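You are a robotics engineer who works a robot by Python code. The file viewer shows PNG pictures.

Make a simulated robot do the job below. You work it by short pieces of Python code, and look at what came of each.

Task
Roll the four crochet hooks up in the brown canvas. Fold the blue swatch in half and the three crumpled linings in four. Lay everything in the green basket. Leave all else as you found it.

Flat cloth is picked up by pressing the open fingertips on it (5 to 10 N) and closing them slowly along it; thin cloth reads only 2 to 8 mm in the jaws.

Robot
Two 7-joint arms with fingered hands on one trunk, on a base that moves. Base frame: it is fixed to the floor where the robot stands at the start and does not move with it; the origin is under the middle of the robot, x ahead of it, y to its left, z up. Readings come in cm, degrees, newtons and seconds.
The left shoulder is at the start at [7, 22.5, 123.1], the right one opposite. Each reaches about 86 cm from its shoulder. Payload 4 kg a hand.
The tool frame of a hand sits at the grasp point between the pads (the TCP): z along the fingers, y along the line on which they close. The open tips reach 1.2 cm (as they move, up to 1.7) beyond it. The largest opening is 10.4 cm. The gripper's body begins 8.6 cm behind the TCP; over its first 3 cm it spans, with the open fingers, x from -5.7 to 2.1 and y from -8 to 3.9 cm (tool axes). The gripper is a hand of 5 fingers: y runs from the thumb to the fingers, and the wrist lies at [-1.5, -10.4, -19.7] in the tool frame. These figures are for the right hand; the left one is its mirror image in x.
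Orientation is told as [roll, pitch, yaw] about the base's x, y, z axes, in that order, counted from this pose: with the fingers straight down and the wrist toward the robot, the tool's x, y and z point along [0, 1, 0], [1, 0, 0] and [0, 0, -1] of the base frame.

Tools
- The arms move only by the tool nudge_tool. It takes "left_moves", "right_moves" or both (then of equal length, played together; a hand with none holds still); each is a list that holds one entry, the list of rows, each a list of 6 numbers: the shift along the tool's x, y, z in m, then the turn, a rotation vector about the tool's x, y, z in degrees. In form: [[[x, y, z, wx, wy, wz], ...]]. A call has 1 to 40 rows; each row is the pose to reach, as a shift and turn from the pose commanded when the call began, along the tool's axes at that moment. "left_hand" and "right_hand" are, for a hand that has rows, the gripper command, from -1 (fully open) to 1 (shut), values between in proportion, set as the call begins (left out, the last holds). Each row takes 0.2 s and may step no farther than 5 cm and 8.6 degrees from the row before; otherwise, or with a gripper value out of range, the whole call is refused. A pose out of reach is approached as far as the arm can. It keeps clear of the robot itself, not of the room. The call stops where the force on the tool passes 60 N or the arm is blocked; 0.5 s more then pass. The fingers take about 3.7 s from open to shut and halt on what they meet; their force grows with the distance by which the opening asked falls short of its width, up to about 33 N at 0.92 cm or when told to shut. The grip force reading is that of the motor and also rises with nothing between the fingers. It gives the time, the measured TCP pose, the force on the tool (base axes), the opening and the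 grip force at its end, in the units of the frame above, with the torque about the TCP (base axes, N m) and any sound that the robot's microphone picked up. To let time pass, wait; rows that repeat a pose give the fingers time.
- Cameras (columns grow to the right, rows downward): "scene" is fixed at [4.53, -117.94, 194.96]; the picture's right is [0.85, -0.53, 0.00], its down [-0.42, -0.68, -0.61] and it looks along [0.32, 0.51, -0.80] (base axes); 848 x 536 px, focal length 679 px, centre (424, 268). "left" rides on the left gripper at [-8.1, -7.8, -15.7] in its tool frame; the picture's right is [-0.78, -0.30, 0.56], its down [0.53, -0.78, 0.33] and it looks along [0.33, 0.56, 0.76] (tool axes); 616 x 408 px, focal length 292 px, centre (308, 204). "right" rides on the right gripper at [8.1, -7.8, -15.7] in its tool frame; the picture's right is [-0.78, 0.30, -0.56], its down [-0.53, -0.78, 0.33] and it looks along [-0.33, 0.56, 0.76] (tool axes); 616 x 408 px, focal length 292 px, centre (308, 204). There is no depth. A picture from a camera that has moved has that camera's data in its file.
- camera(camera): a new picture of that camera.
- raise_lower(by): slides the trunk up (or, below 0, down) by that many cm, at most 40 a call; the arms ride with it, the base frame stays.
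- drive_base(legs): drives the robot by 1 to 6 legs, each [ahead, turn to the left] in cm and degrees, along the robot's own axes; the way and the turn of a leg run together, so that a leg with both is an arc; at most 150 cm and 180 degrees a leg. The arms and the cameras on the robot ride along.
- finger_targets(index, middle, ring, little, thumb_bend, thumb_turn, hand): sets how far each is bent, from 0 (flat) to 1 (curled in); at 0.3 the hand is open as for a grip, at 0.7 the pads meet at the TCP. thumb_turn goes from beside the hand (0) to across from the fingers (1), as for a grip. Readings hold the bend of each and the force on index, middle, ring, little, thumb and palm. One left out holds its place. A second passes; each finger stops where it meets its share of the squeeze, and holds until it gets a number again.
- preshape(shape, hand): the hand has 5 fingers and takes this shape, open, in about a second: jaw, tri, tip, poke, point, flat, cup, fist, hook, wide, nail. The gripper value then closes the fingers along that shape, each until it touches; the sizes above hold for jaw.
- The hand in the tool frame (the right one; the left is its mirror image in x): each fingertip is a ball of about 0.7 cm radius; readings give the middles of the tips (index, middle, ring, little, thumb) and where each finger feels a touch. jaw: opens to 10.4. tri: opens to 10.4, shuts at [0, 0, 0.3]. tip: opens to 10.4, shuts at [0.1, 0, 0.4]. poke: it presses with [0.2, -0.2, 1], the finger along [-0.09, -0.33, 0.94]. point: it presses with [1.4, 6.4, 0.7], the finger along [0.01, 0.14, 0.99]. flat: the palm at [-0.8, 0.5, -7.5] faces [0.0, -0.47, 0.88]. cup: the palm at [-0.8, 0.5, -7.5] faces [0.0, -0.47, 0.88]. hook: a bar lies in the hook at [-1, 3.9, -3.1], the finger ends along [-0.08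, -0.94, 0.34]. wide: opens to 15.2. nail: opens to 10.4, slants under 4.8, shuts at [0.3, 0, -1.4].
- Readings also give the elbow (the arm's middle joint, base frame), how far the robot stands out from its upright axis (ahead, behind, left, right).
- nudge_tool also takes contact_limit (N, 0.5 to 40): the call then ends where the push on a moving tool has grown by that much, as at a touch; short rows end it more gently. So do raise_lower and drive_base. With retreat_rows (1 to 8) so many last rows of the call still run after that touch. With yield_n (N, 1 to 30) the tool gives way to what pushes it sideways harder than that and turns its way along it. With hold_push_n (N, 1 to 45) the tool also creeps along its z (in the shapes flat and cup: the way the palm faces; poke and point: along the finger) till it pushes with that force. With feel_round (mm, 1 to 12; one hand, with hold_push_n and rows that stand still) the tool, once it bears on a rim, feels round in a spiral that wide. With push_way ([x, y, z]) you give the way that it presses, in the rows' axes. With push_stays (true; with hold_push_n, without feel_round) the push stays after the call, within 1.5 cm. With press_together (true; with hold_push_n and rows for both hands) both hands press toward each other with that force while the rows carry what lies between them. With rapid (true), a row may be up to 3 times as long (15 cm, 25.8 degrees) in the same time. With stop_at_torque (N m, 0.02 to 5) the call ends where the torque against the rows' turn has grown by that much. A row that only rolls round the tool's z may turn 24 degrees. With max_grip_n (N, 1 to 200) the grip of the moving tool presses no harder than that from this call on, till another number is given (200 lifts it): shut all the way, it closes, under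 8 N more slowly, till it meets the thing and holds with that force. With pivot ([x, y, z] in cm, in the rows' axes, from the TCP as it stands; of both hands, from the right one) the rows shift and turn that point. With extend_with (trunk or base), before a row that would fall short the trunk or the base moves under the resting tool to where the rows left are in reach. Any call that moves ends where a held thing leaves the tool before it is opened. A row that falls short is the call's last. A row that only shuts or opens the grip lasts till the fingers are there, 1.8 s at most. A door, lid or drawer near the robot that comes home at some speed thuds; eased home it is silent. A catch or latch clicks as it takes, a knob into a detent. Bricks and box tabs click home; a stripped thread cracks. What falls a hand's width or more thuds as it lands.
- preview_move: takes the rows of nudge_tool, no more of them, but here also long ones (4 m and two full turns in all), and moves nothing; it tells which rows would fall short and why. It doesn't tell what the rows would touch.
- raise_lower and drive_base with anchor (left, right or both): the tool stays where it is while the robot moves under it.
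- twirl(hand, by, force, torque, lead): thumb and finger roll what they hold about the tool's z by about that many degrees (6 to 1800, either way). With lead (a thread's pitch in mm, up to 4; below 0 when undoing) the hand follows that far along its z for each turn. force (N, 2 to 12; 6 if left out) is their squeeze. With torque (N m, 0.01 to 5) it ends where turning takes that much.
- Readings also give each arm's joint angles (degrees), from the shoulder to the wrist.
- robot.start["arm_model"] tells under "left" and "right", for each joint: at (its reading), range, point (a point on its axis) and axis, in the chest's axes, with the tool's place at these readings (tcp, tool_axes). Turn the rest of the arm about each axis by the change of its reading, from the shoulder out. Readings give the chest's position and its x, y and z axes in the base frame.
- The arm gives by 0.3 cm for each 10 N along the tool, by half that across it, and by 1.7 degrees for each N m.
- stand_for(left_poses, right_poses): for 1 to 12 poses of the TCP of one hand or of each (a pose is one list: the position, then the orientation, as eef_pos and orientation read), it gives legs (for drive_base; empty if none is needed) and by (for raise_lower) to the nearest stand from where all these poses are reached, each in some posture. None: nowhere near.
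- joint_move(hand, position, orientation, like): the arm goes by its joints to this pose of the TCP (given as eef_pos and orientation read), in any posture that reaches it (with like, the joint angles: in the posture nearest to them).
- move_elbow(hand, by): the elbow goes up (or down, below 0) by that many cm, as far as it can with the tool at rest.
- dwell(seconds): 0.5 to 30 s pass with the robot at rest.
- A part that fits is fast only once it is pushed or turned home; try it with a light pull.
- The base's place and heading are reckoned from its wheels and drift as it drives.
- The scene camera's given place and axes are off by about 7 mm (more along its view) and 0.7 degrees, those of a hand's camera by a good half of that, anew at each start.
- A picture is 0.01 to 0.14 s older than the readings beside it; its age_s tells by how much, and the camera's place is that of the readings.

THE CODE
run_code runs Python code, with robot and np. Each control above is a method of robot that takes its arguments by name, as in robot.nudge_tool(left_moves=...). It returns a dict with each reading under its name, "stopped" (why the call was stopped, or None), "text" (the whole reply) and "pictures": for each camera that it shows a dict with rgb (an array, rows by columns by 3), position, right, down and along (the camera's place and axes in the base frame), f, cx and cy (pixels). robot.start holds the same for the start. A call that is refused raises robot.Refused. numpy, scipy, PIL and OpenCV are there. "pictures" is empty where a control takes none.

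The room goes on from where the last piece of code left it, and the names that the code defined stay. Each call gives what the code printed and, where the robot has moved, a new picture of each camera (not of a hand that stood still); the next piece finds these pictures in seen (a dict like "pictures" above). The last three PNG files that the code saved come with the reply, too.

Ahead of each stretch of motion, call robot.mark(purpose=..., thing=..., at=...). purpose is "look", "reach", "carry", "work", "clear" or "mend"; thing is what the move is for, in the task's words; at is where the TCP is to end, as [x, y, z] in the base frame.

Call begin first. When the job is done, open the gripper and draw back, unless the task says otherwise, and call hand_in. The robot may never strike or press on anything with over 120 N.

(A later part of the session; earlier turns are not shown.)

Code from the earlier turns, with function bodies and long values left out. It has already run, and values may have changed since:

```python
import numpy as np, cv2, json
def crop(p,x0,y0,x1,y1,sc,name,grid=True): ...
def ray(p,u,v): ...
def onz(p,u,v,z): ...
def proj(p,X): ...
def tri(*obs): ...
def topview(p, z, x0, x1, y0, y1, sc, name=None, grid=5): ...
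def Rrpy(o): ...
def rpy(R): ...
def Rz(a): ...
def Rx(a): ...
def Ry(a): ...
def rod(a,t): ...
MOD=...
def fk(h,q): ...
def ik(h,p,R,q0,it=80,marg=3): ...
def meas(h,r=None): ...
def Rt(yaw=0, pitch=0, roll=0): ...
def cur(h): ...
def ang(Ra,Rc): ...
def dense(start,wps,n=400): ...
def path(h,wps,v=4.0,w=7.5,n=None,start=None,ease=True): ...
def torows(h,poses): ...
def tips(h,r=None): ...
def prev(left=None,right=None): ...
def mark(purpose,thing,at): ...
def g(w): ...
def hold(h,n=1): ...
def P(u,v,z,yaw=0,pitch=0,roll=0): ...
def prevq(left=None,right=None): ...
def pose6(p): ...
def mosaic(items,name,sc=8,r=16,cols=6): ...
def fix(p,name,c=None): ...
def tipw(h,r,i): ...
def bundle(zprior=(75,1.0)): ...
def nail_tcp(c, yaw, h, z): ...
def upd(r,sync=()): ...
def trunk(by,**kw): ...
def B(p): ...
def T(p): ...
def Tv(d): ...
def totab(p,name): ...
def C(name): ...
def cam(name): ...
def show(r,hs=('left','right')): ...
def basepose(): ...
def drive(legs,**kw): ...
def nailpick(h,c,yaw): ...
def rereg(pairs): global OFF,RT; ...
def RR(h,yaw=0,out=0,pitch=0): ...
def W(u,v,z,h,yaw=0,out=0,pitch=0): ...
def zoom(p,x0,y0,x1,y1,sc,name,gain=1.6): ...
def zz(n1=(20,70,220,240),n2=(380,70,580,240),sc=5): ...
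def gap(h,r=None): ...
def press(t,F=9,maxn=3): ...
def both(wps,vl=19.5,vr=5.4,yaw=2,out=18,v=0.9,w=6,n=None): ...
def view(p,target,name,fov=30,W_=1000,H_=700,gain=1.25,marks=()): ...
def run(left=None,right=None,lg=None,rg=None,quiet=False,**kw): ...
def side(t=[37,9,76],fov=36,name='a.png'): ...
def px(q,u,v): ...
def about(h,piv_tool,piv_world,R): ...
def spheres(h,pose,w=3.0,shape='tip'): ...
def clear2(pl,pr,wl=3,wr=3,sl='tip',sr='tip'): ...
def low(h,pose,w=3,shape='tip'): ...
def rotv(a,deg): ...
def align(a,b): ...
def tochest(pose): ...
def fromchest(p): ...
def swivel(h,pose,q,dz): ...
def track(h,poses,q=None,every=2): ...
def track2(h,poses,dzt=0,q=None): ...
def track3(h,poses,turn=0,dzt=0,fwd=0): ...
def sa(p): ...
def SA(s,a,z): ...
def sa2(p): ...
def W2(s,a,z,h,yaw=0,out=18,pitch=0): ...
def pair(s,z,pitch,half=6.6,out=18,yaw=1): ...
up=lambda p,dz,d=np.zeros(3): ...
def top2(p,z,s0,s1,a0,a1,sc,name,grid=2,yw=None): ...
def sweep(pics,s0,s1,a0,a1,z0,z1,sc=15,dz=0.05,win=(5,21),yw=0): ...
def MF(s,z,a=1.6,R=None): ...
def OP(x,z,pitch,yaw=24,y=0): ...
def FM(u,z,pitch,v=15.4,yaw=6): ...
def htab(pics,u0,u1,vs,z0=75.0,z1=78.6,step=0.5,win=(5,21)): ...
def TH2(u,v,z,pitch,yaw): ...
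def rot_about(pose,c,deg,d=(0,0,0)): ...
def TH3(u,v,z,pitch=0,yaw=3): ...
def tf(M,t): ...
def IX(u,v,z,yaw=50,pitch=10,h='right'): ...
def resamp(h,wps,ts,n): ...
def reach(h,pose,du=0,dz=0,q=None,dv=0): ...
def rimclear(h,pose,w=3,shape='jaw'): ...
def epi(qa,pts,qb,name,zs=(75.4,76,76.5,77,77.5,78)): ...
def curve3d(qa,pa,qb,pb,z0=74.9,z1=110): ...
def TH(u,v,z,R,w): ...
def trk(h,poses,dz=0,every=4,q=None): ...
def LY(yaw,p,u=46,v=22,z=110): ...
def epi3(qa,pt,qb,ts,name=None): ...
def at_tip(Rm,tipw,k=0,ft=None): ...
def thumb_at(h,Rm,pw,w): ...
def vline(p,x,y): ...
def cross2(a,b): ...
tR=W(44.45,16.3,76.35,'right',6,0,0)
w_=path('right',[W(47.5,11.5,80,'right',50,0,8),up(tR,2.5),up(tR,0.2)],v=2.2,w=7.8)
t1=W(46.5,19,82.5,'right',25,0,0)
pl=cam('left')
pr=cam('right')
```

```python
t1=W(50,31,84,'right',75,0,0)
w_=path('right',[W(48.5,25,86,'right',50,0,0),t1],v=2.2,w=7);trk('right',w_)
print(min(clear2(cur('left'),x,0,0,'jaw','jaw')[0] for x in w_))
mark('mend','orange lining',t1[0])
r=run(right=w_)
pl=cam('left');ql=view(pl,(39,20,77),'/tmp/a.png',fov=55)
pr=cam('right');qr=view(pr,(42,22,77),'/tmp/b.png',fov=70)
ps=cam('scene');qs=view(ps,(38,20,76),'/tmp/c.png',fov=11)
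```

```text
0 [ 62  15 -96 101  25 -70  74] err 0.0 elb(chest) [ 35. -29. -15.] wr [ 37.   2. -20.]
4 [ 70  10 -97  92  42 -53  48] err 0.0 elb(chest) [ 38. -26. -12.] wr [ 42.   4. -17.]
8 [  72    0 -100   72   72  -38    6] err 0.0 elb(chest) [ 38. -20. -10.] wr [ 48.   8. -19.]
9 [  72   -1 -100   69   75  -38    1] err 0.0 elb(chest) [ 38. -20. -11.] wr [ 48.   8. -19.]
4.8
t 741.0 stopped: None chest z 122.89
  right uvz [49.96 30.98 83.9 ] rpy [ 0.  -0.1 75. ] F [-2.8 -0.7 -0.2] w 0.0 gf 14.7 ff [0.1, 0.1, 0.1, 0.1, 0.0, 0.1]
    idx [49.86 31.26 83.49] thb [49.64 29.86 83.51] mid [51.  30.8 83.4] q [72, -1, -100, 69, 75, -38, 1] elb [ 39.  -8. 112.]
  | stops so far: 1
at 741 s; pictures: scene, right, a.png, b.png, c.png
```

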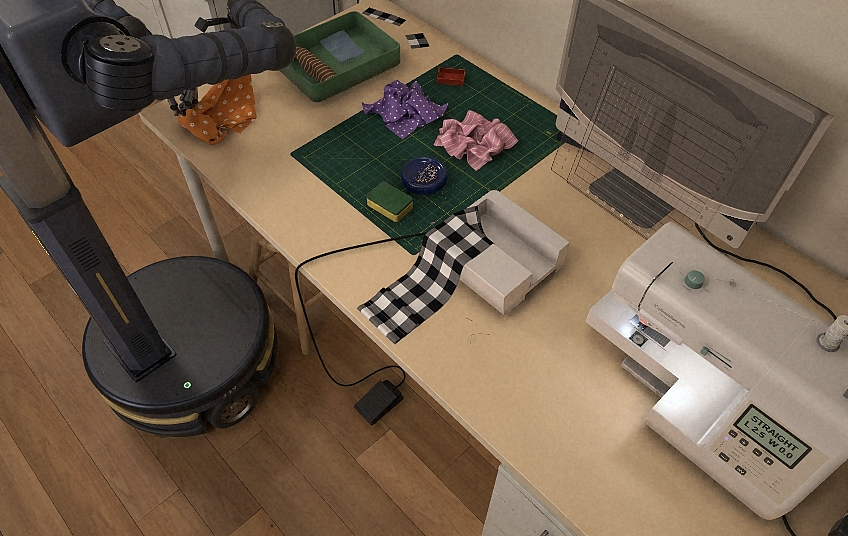

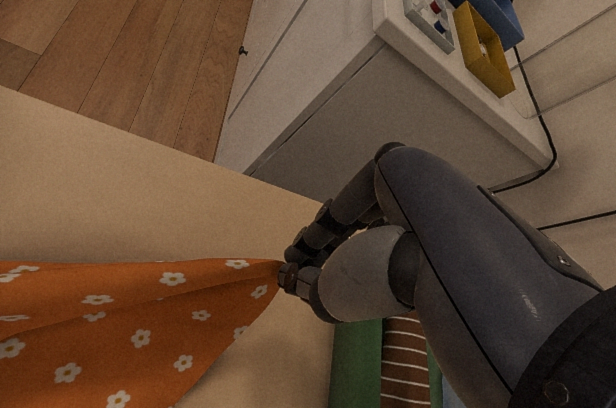

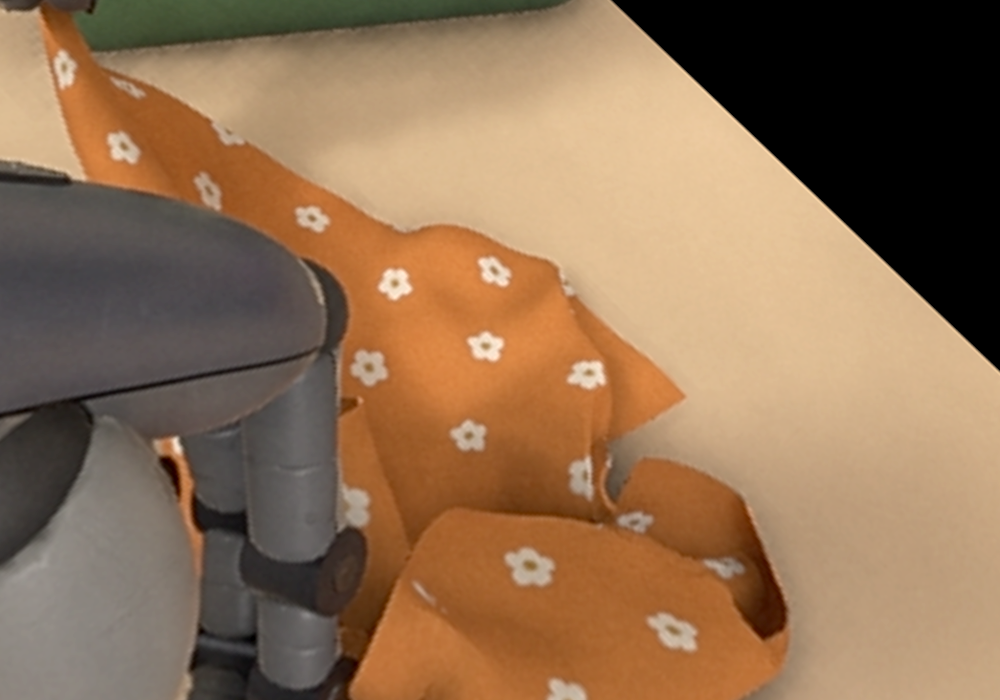

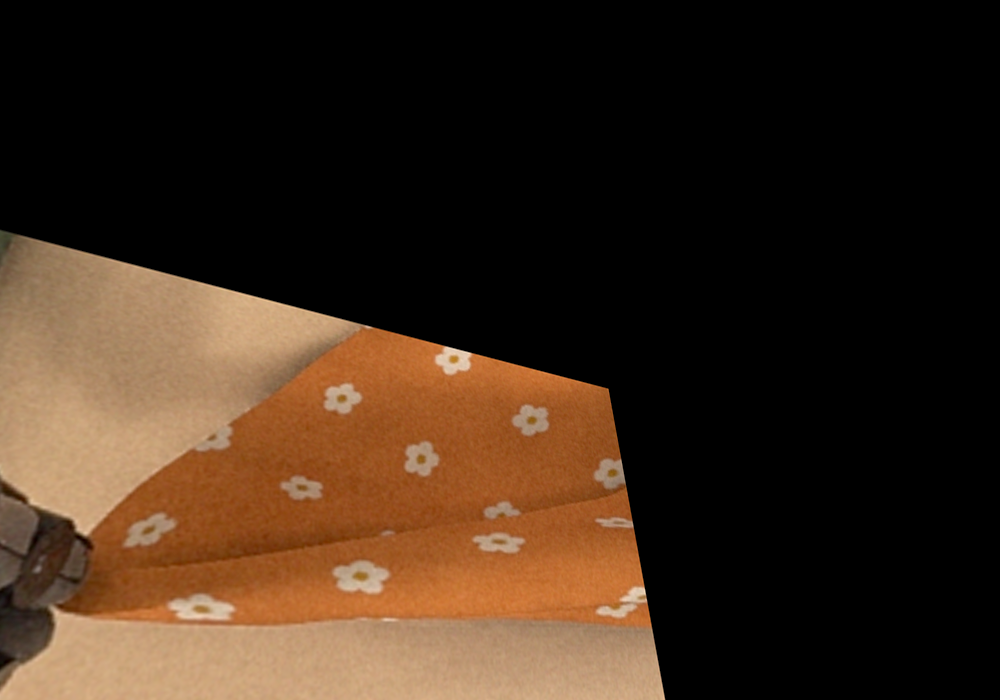

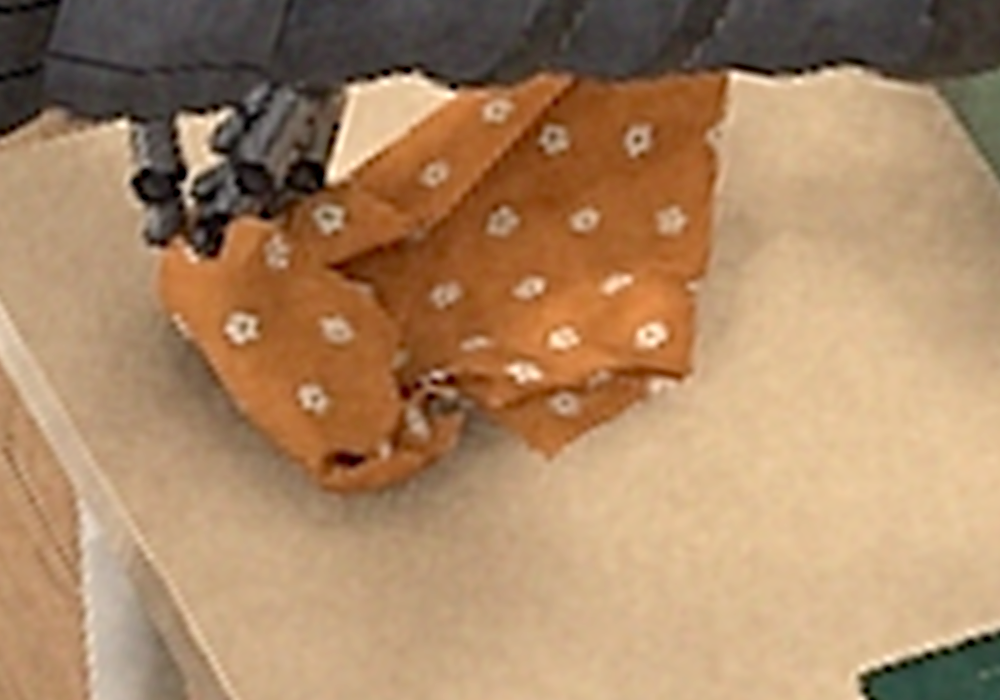

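```python
for k,(a,b) in {'D':((685,396),(551,458)),'r1':((556,266),(690,374)),'fl':((587,374),(524,372)),'f2':((493,271),(651,335)),'f3':((486,346),(564,338)),'f4':((394,283),(619,283)),'kink':((405,233),(712,270))}.items(): print(k,tri((ql,*a),(qs,*b)))
for a in [(685,396),(580,303),(610,440)]: print(onz(ql,*a,75.1).round(1))
for a in [(551,458),(660,392),(490,415),(470,400),(565,403)]: print(onz(qs,*a,75.1).round(1))
view(pl,(39,17,76),'/tmp/a.png',fov=28);view(ps,(38,17,76),'/tmp/b.png',fov=5)
```

```text
D (array([37.8 , 14.76, 74.95]), [0.05, 0.05])
r1 (array([44.11, 16.98, 75.01]), [0.25, 0.25])
fl (array([38.  , 17.79, 76.58]), [0.04, 0.04])
f2 (array([43.6 , 19.16, 75.54]), [0.08, 0.08])
f3 (array([40.51, 20.1 , 75.63]), [0.09, 0.09])
f4 (array([43.69, 22.32, 75.65]), [0.07, 0.07])
kink (array([46.93, 21.65, 75.29]), [0.53, 0.53])
[37.6 14.8 75.1]
[41.9 16.7 75.1]
[36.7 17.4 75.1]
[37.8 14.6 75.1]
[42.9 16.6 75.1]
[36.7 17.7 75.1]
[36.3 18.8 75.1]
[39.4 17.3 75.1]
at 741 s; pictures: a.png, b.png
```

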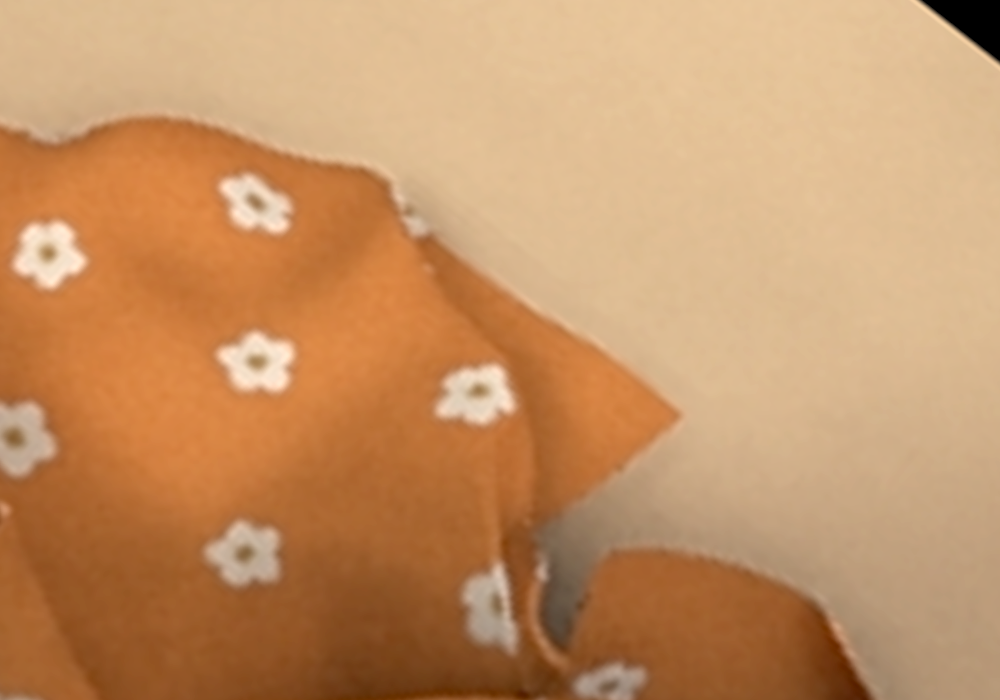

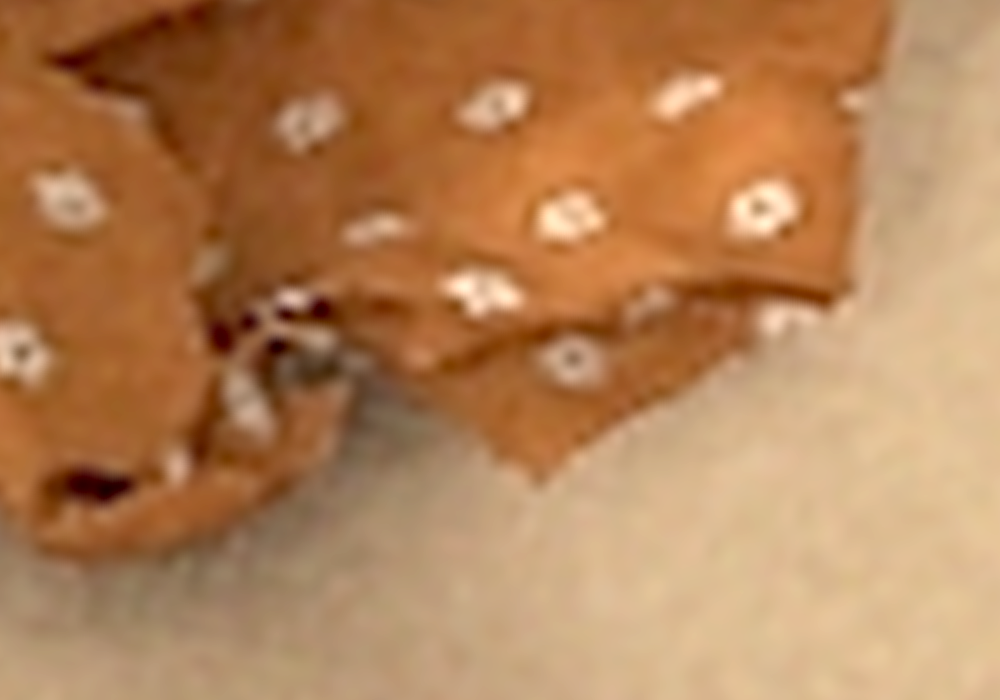

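```python
tR=(np.array([51,25,93.5]),Ry(6)@RR('right',90,0,0));hL=LY(-62,8,33,22,85)
tD=LY(-65,5,39,18.5,76.5)
print(clear2(hL,tR,3,0,'jaw','jaw'),clear2(tD,tR,3,0,'jaw','jaw'),reach('right',tR))
c0=cur('left')
a_=[c0]*3+path('left',[up(c0,4,np.array([-0.5,0,0])),hL],n=9)
b_=path('right',[tR],n=12)
print(min(clear2(x,y,3,0,'jaw','jaw')[0] for x,y in zip(a_,b_)));trk('left',a_);trk('right',b_)
```

```text
(10.7, [38.0, 21.0, 93.0]) (7.2, [38.0, 25.0, 93.0]) ([78, 8, -90, 73, 102, -54, -29], 0.0, [39.0, -25.0, -7.0])
7.7
0 [ 39  62 -89 134  26 -55  55] err 0.0 elb(chest) [ 18.  51. -13.] wr [ 25.  22. -22.]
4 [ 41  65 -88 139  29 -59  55] err 0.0 elb(chest) [ 18.  51. -12.] wr [ 25.  22. -19.]
8 [ 50  61 -90 138  38 -57  33] err 0.0 elb(chest) [ 21.  50. -12.] wr [ 27.  20. -17.]
11 [ 55  54 -91 133  45 -56  21] err 0.0 elb(chest) [ 24.  48. -12.] wr [ 30.  18. -17.]
0 [ 72  -1 -99  70  76 -38   0] err 0.0 elb(chest) [ 38. -20. -11.] wr [ 48.   8. -19.]
4 [ 74   3 -95  72  87 -43 -12] err 0.0 elb(chest) [ 39. -22.  -9.] wr [ 50.   6. -15.]
8 [ 76   7 -91  73  96 -51 -24] err 0.0 elb(chest) [ 39. -24.  -8.] wr [ 53.   3. -12.]
11 [ 77   8 -88  73 100 -55 -29] err 0.0 elb(chest) [ 39. -25.  -7.] wr [ 54.   2. -10.]
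at 741 s; pictures: none, as the robot has not moved
```

```python
mark('mend','orange lining',hL[0])
r=run(left=a_,right=b_,lg=g(3.0))
pl=cam('left');ql=view(pl,(41,20,77),'/tmp/a.png',fov=60)
pr=cam('right');qr=view(pr,(44,24,80),'/tmp/b.png',fov=70)
ps=cam('scene');qs=view(ps,(40,20,78),'/tmp/c.png',fov=11)
```

```text
t 744.1 stopped: None chest z 122.78
  left uvz [32.95 22.1  84.87] rpy [  0.1   8.1 -62.1] F [0.6 2.  0.3] w 3.06 gf 0.1 ff [0.0, 0.0, 0.0, 0.0, 0.1, 0.1]
    idx [33.38 19.96 84.18] thb [31.83 24.1  84.89] mid [34.9 20.7 84.2] q [55, 54, -91, 133, 45, -56, 21] elb [ 24.  59. 111.]
  right uvz [51.06 24.97 93.45] rpy [ 6.   0.  89.9] F [-0.1  0.3  0.4] w 0.0 gf 15.3 ff [0.0, 0.0, 0.0, 0.1, 0.0, 0.0]
    idx [50.85 25.22 93.06] thb [50.99 23.81 93.06] mid [52.2 25.1 93.1] q [77, 8, -88, 73, 100, -55, -29] elb [ 41. -13. 115.]
  | stops so far: 1
at 745 s; pictures: scene, right, left, a.png, b.png, c.png
```

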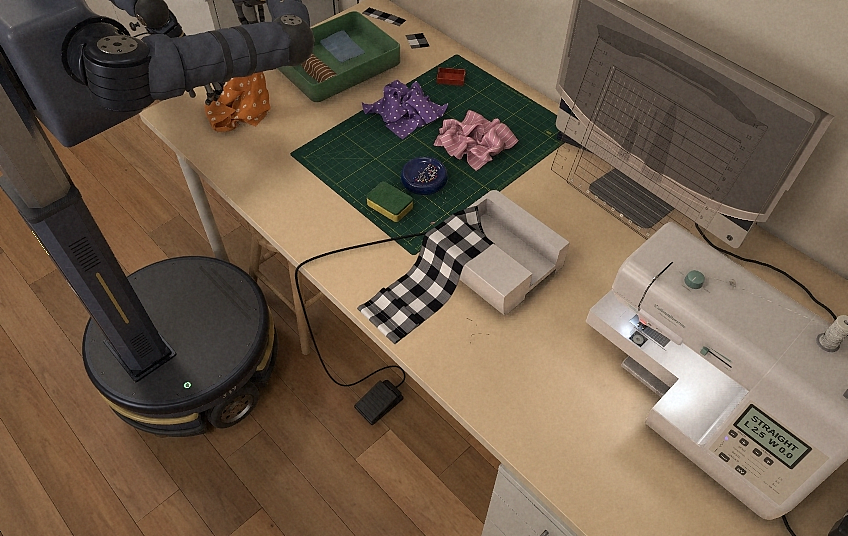

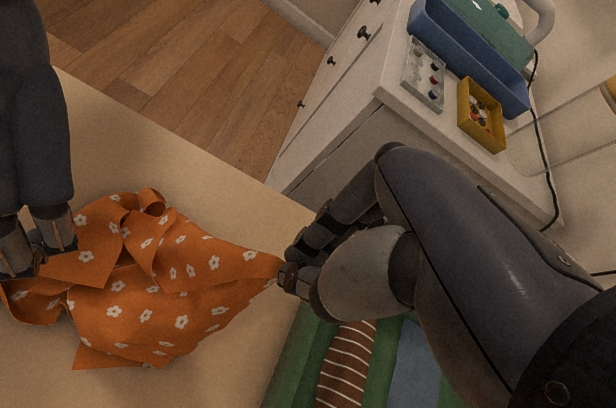

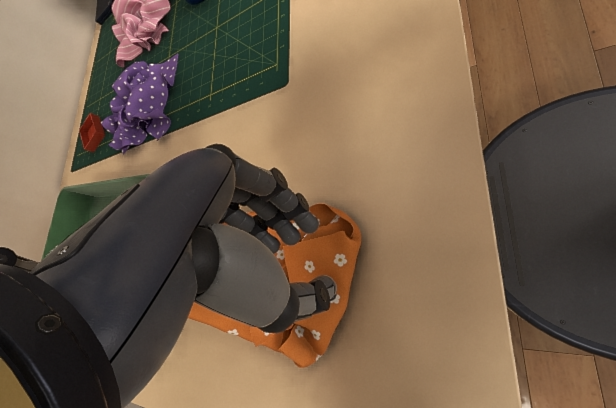

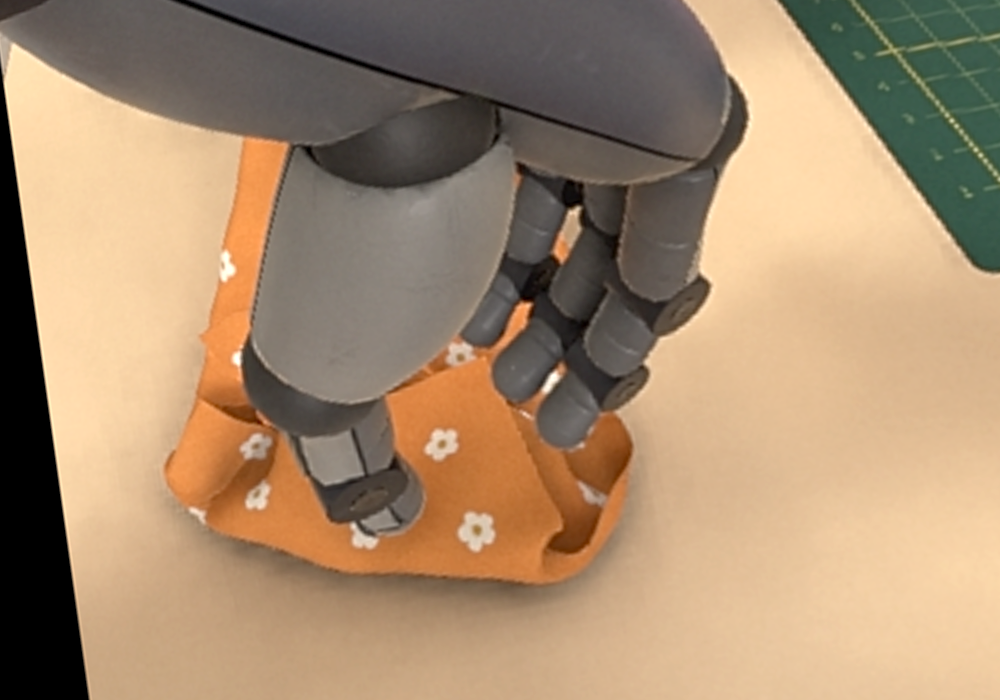

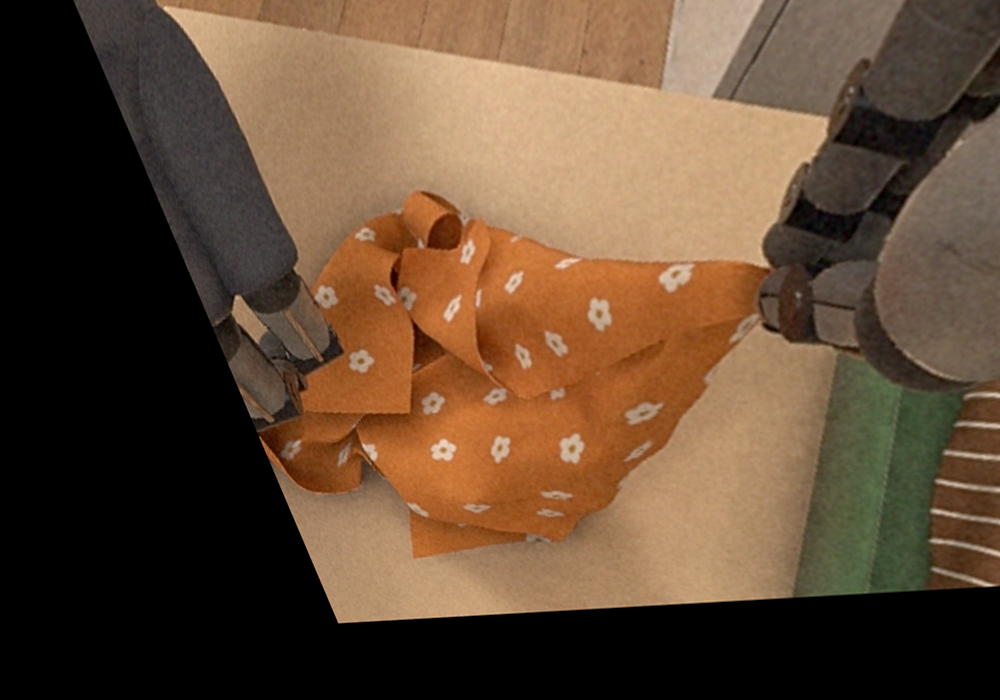

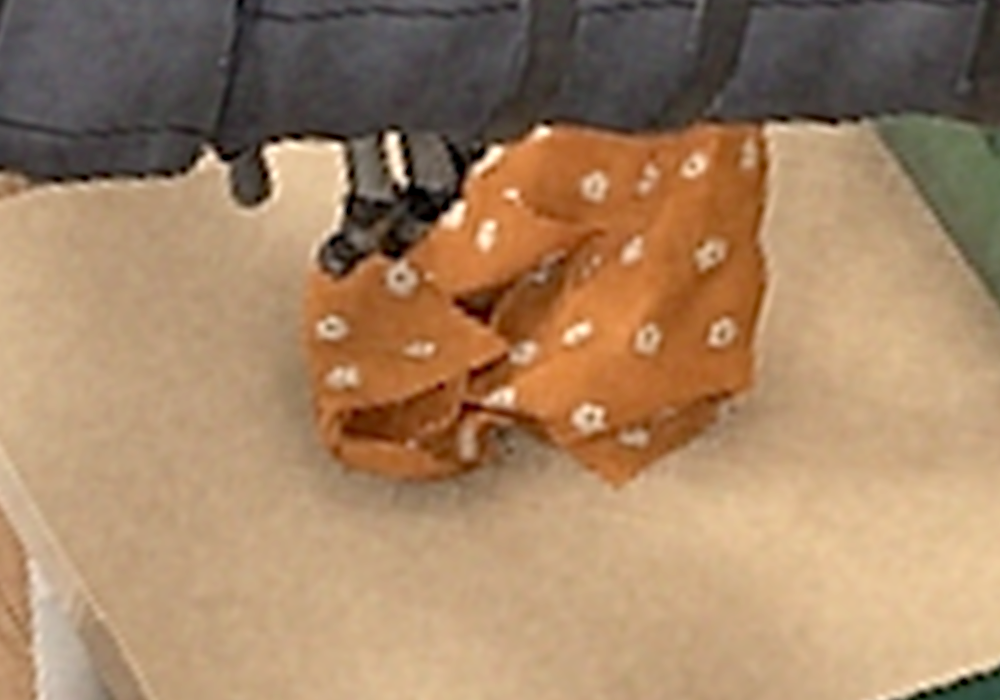

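```python
for k,(a,b) in {'D':((413,557),(620,486)),'r1':((560,542),(750,387)),'fl':((418,508),(590,418)),'f':((477,508),(648,338)),'f2':((550,513),(722,333)),'C':((411,412),(508,348)),'kink':((612,503),(765,280))}.items(): print(k,tri((qr,*a),(qs,*b)))
for a in [(413,557),(530,541),(411,515)]: print(onz(qr,*a,75.1).round(1))
for a in [(620,486),(730,405),(555,440),(634,437)]: print(onz(qs,*a,75.1).round(1))
view(pr,(44,18,76),'/tmp/a.png',fov=22);topview(pr,75.3,32,56,10,34,36,'/tmp/b.png',grid=2)
```

```text
D (array([42.14, 14.56, 75.07]), [0.24, 0.24])
r1 (array([48.44, 16.74, 76.03]), [0.12, 0.12])
fl (array([41.97, 16.8 , 76.61]), [0.2, 0.2])
f (array([44.57, 17.42, 79.03]), [0.14, 0.14])
f2 (array([47.68, 17.85, 77.98]), [0.19, 0.19])
C (array([40.63, 20.91, 77.26]), [0.07, 0.07])
kink (array([49.95, 18.82, 79.05]), [0.1, 0.1])
[41.9 14.7 75.1]
[47.  16.5 75.1]
[41.4 16.5 75.1]
[42.3 14.4 75.1]
[47.9 17.1 75.1]
[41.2 17.7 75.1]
[43.9 16.8 75.1]
at 745 s; pictures: a.png, b.png
```

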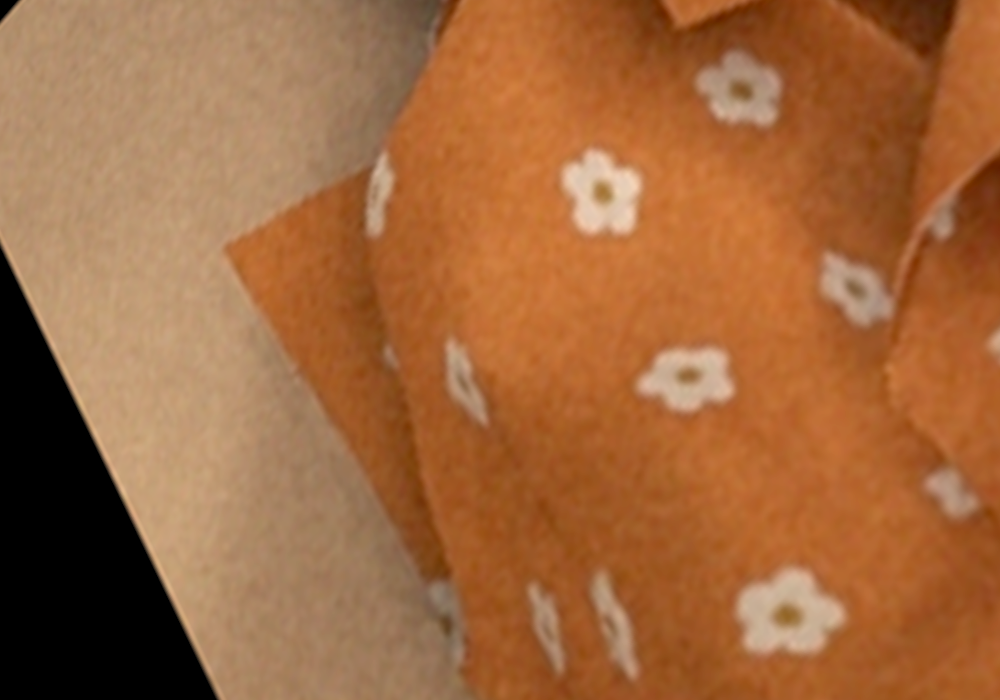

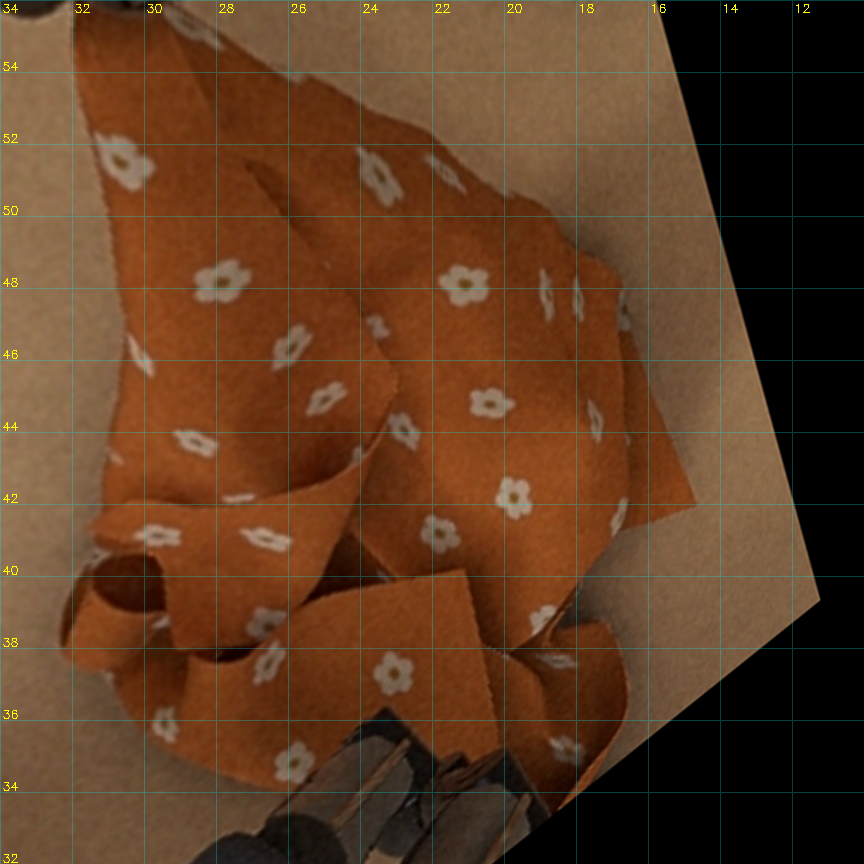

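```python
q1=view(pr,(40,28,78),'/tmp/a.png',fov=24)
q2=view(ps,(40,27,78),'/tmp/b.png',fov=6)
q3=view(pl,(40,28,78),'/tmp/c.png',fov=36)
for z in (76,77,78,79,80,81):
    X=onz(qr,402,251,z);print(X.round(1),proj(q1,X).round(0),proj(q2,X).round(0),proj(q3,X).round(0))
```

```text
[38.  28.7 76. ] [408. 302.] [381. 403.] [437. 482.]
[38.3 28.4 77. ] [408. 302.] [396. 371.] [456. 449.]
[38.5 28.  78. ] [408. 302.] [412. 338.] [475. 413.]
[38.7 27.7 79. ] [408. 302.] [428. 305.] [496. 376.]
[38.9 27.4 80. ] [408. 302.] [444. 272.] [517. 336.]
[39.1 27.1 81. ] [408. 302.] [460. 239.] [540. 295.]
at 745 s; pictures: a.png, b.png, c.png
```

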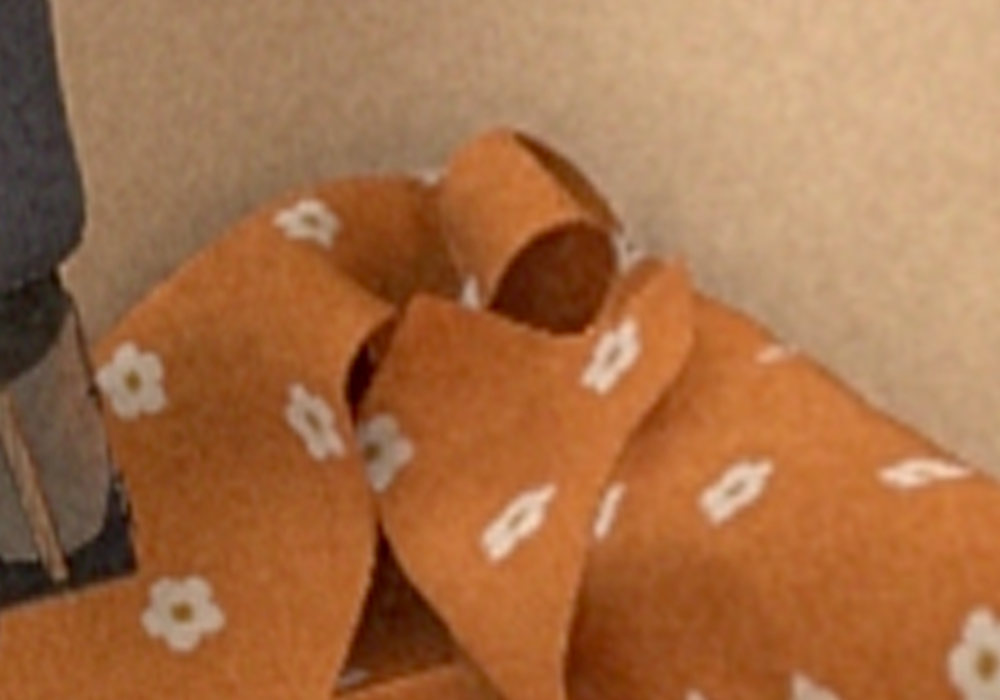

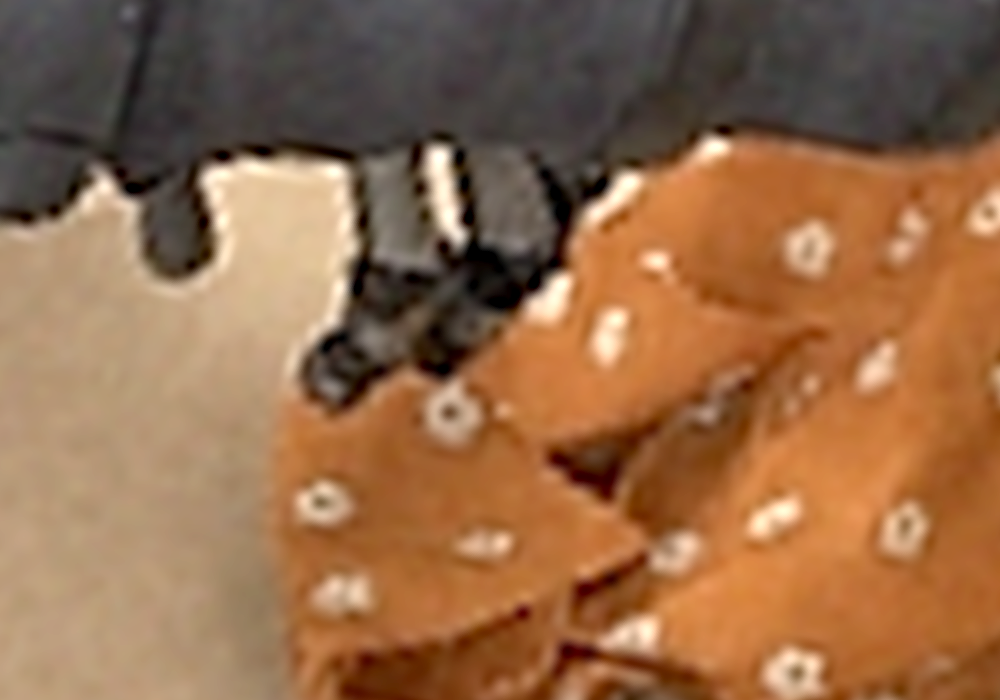

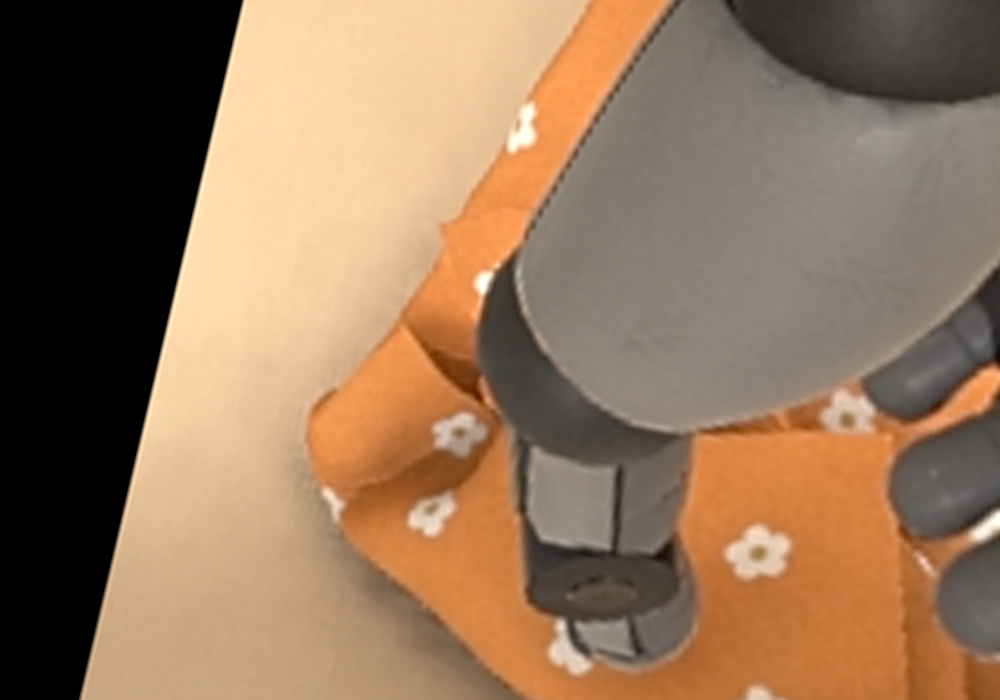

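```python
tR=(np.array([51,19,103.5]),Ry(3)@RR('right',85,0,0));hL=LY(-45,-5,37,32,87)
a_=path('left',[hL],n=10);b_=path('right',[tR],n=10)
print(min(clear2(x,y,3,0,'jaw','jaw')[0] for x,y in zip(a_,b_)));trk('left',a_);trk('right',b_)
mark('mend','orange lining',tR[0])
r=run(left=a_+[hL]*2,right=b_+[tR]*2,rg=1,max_grip_n=20)
pl=cam('left');ql=view(pl,(48,20,83),'/tmp/a.png',fov=60)
pr=cam('right');qr=view(pr,(48,20,82),'/tmp/b.png',fov=50)
ps=cam('scene');qs=view(ps,(48,20,84),'/tmp/c.png',fov=12)
```

```text
9.3
0 [ 55  55 -91 133  44 -55  21] err 0.0 elb(chest) [ 24.  48. -12.] wr [ 30.  18. -17.]
4 [ 53  67 -89 134  42 -44  23] err 0.0 elb(chest) [19. 52. -9.] wr [ 30.  24. -17.]
8 [ 50  77 -87 133  40 -32  26] err 0.0 elb(chest) [14. 54. -6.] wr [ 30.  30. -17.]
9 [ 50  78 -87 133  40 -31  26] err 0.0 elb(chest) [14. 54. -6.] wr [ 30.  30. -17.]
0 [ 77   8 -88  74 100 -55 -28] err 0.0 elb(chest) [ 39. -25.  -7.] wr [54.  2. -9.]
4 [ 82  14 -87  82 100 -56 -22] err 0.0 elb(chest) [ 39. -29.  -4.] wr [53. -1. -5.]
8 [ 87  20 -86  89 100 -59 -17] err 0.0 elb(chest) [ 39. -32.  -2.] wr [52. -4.  0.]
9 [ 87  20 -85  89 100 -59 -17] err 0.0 elb(chest) [ 39. -32.  -1.] wr [52. -4.  0.]
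t 748.0 stopped: None chest z 122.8
  left uvz [37.   31.98 87.06] rpy [  0.2  -5.  -45.1] F [-0.5  1.4  0.9] w 3.06 gf 0.0 ff [0.0, 0.0, 0.1, 0.0, 0.1, 0.0]
    idx [38.11 29.98 86.86] thb [35.38 33.52 86.56] mid [39.3 31.2 86.9] q [49, 78, -86, 133, 40, -31, 26] elb [ 13.  65. 117.]
  right uvz [ 51.    18.92 103.42] rpy [ 3.3  0.2 85. ] F [ 0.7 -0.   0.6] w 0.0 gf 19.9 ff [0.1, 0.0, 0.1, 0.0, 0.0, 0.1]
    idx [ 50.31  19.29 103.04] thb [ 50.63  17.92 103.03] mid [ 52.1  18.8 103. ] q [87, 20, -85, 89, 100, -59, -17] elb [ 40. -20. 121.]
  | stops so far: 1
at 749 s; pictures: scene, right, left, a.png, b.png, c.png
```

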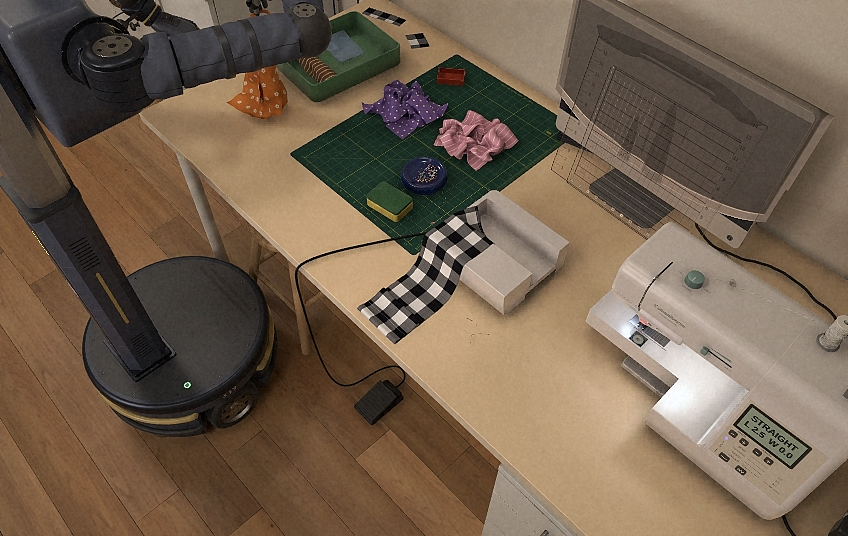

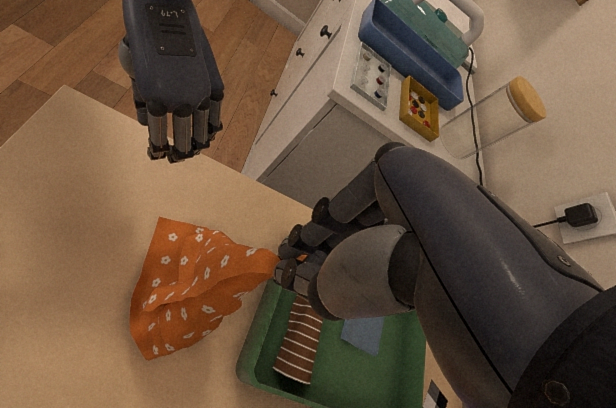

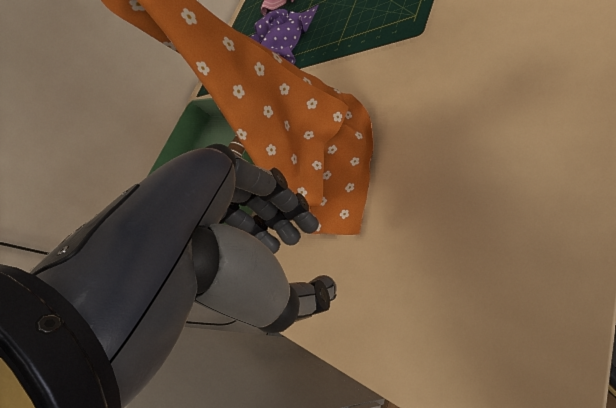

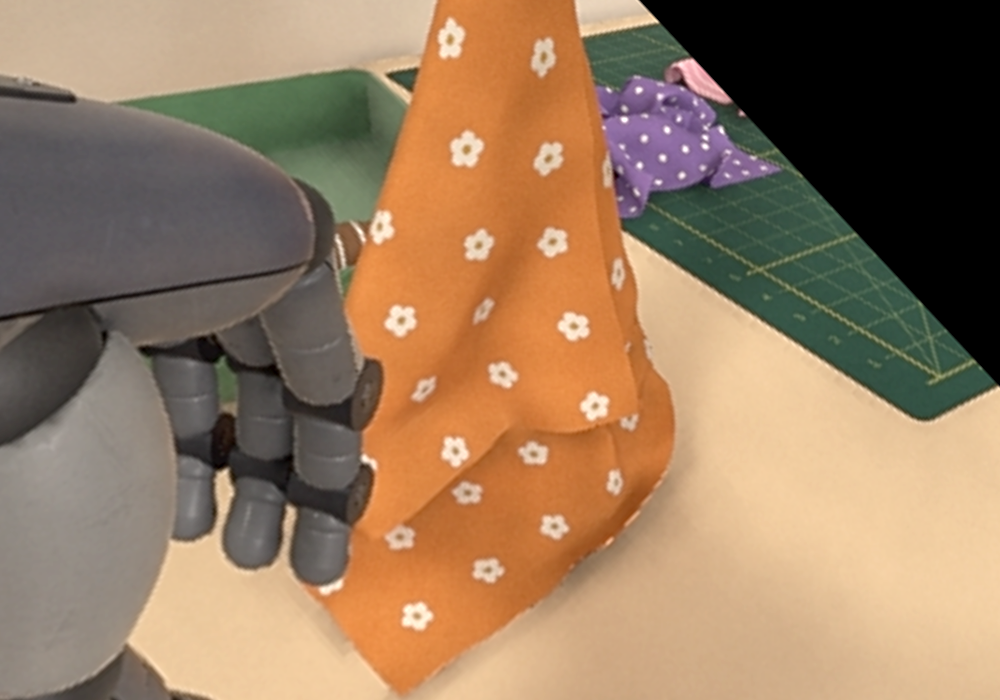

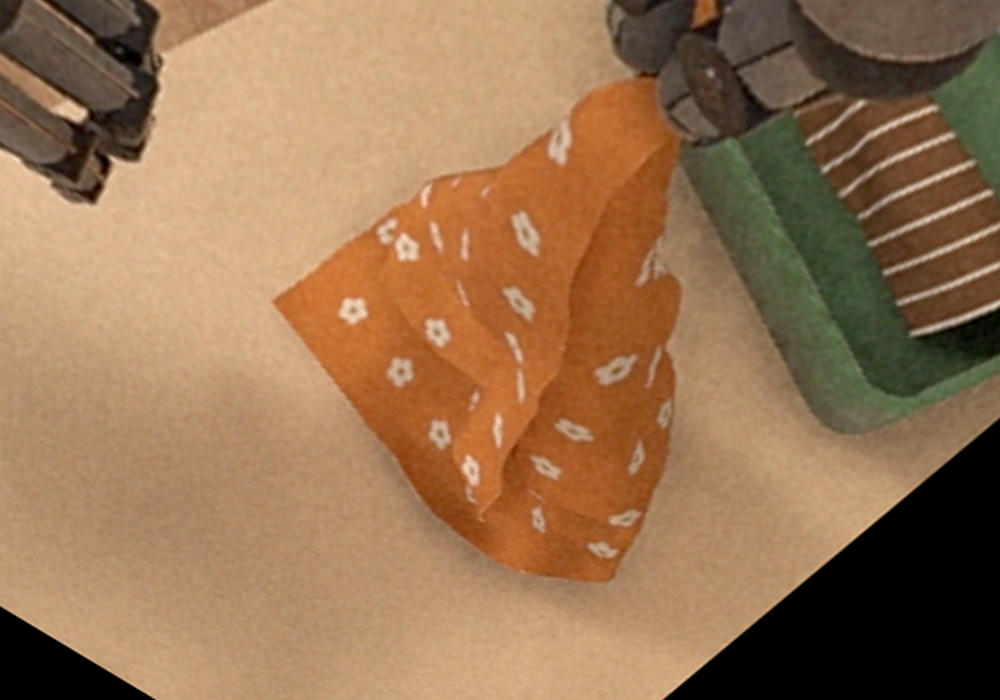

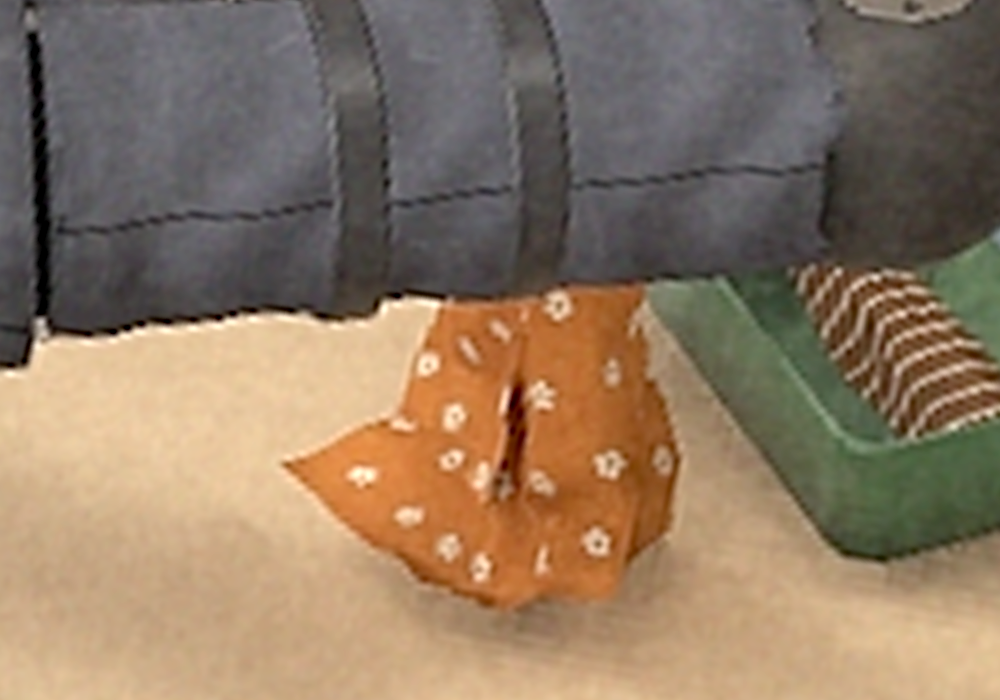

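```python
pl=cam('left');pr=cam('right');ps=cam('scene')
ql=view(pl,(46,17,80),'/tmp/a.png',fov=32);qr=view(pr,(46,17,80),'/tmp/b.png',fov=26);qs=view(ps,(46,17,80),'/tmp/c.png',fov=7)
```

```text
at 749 s; pictures: a.png, b.png, c.png
```

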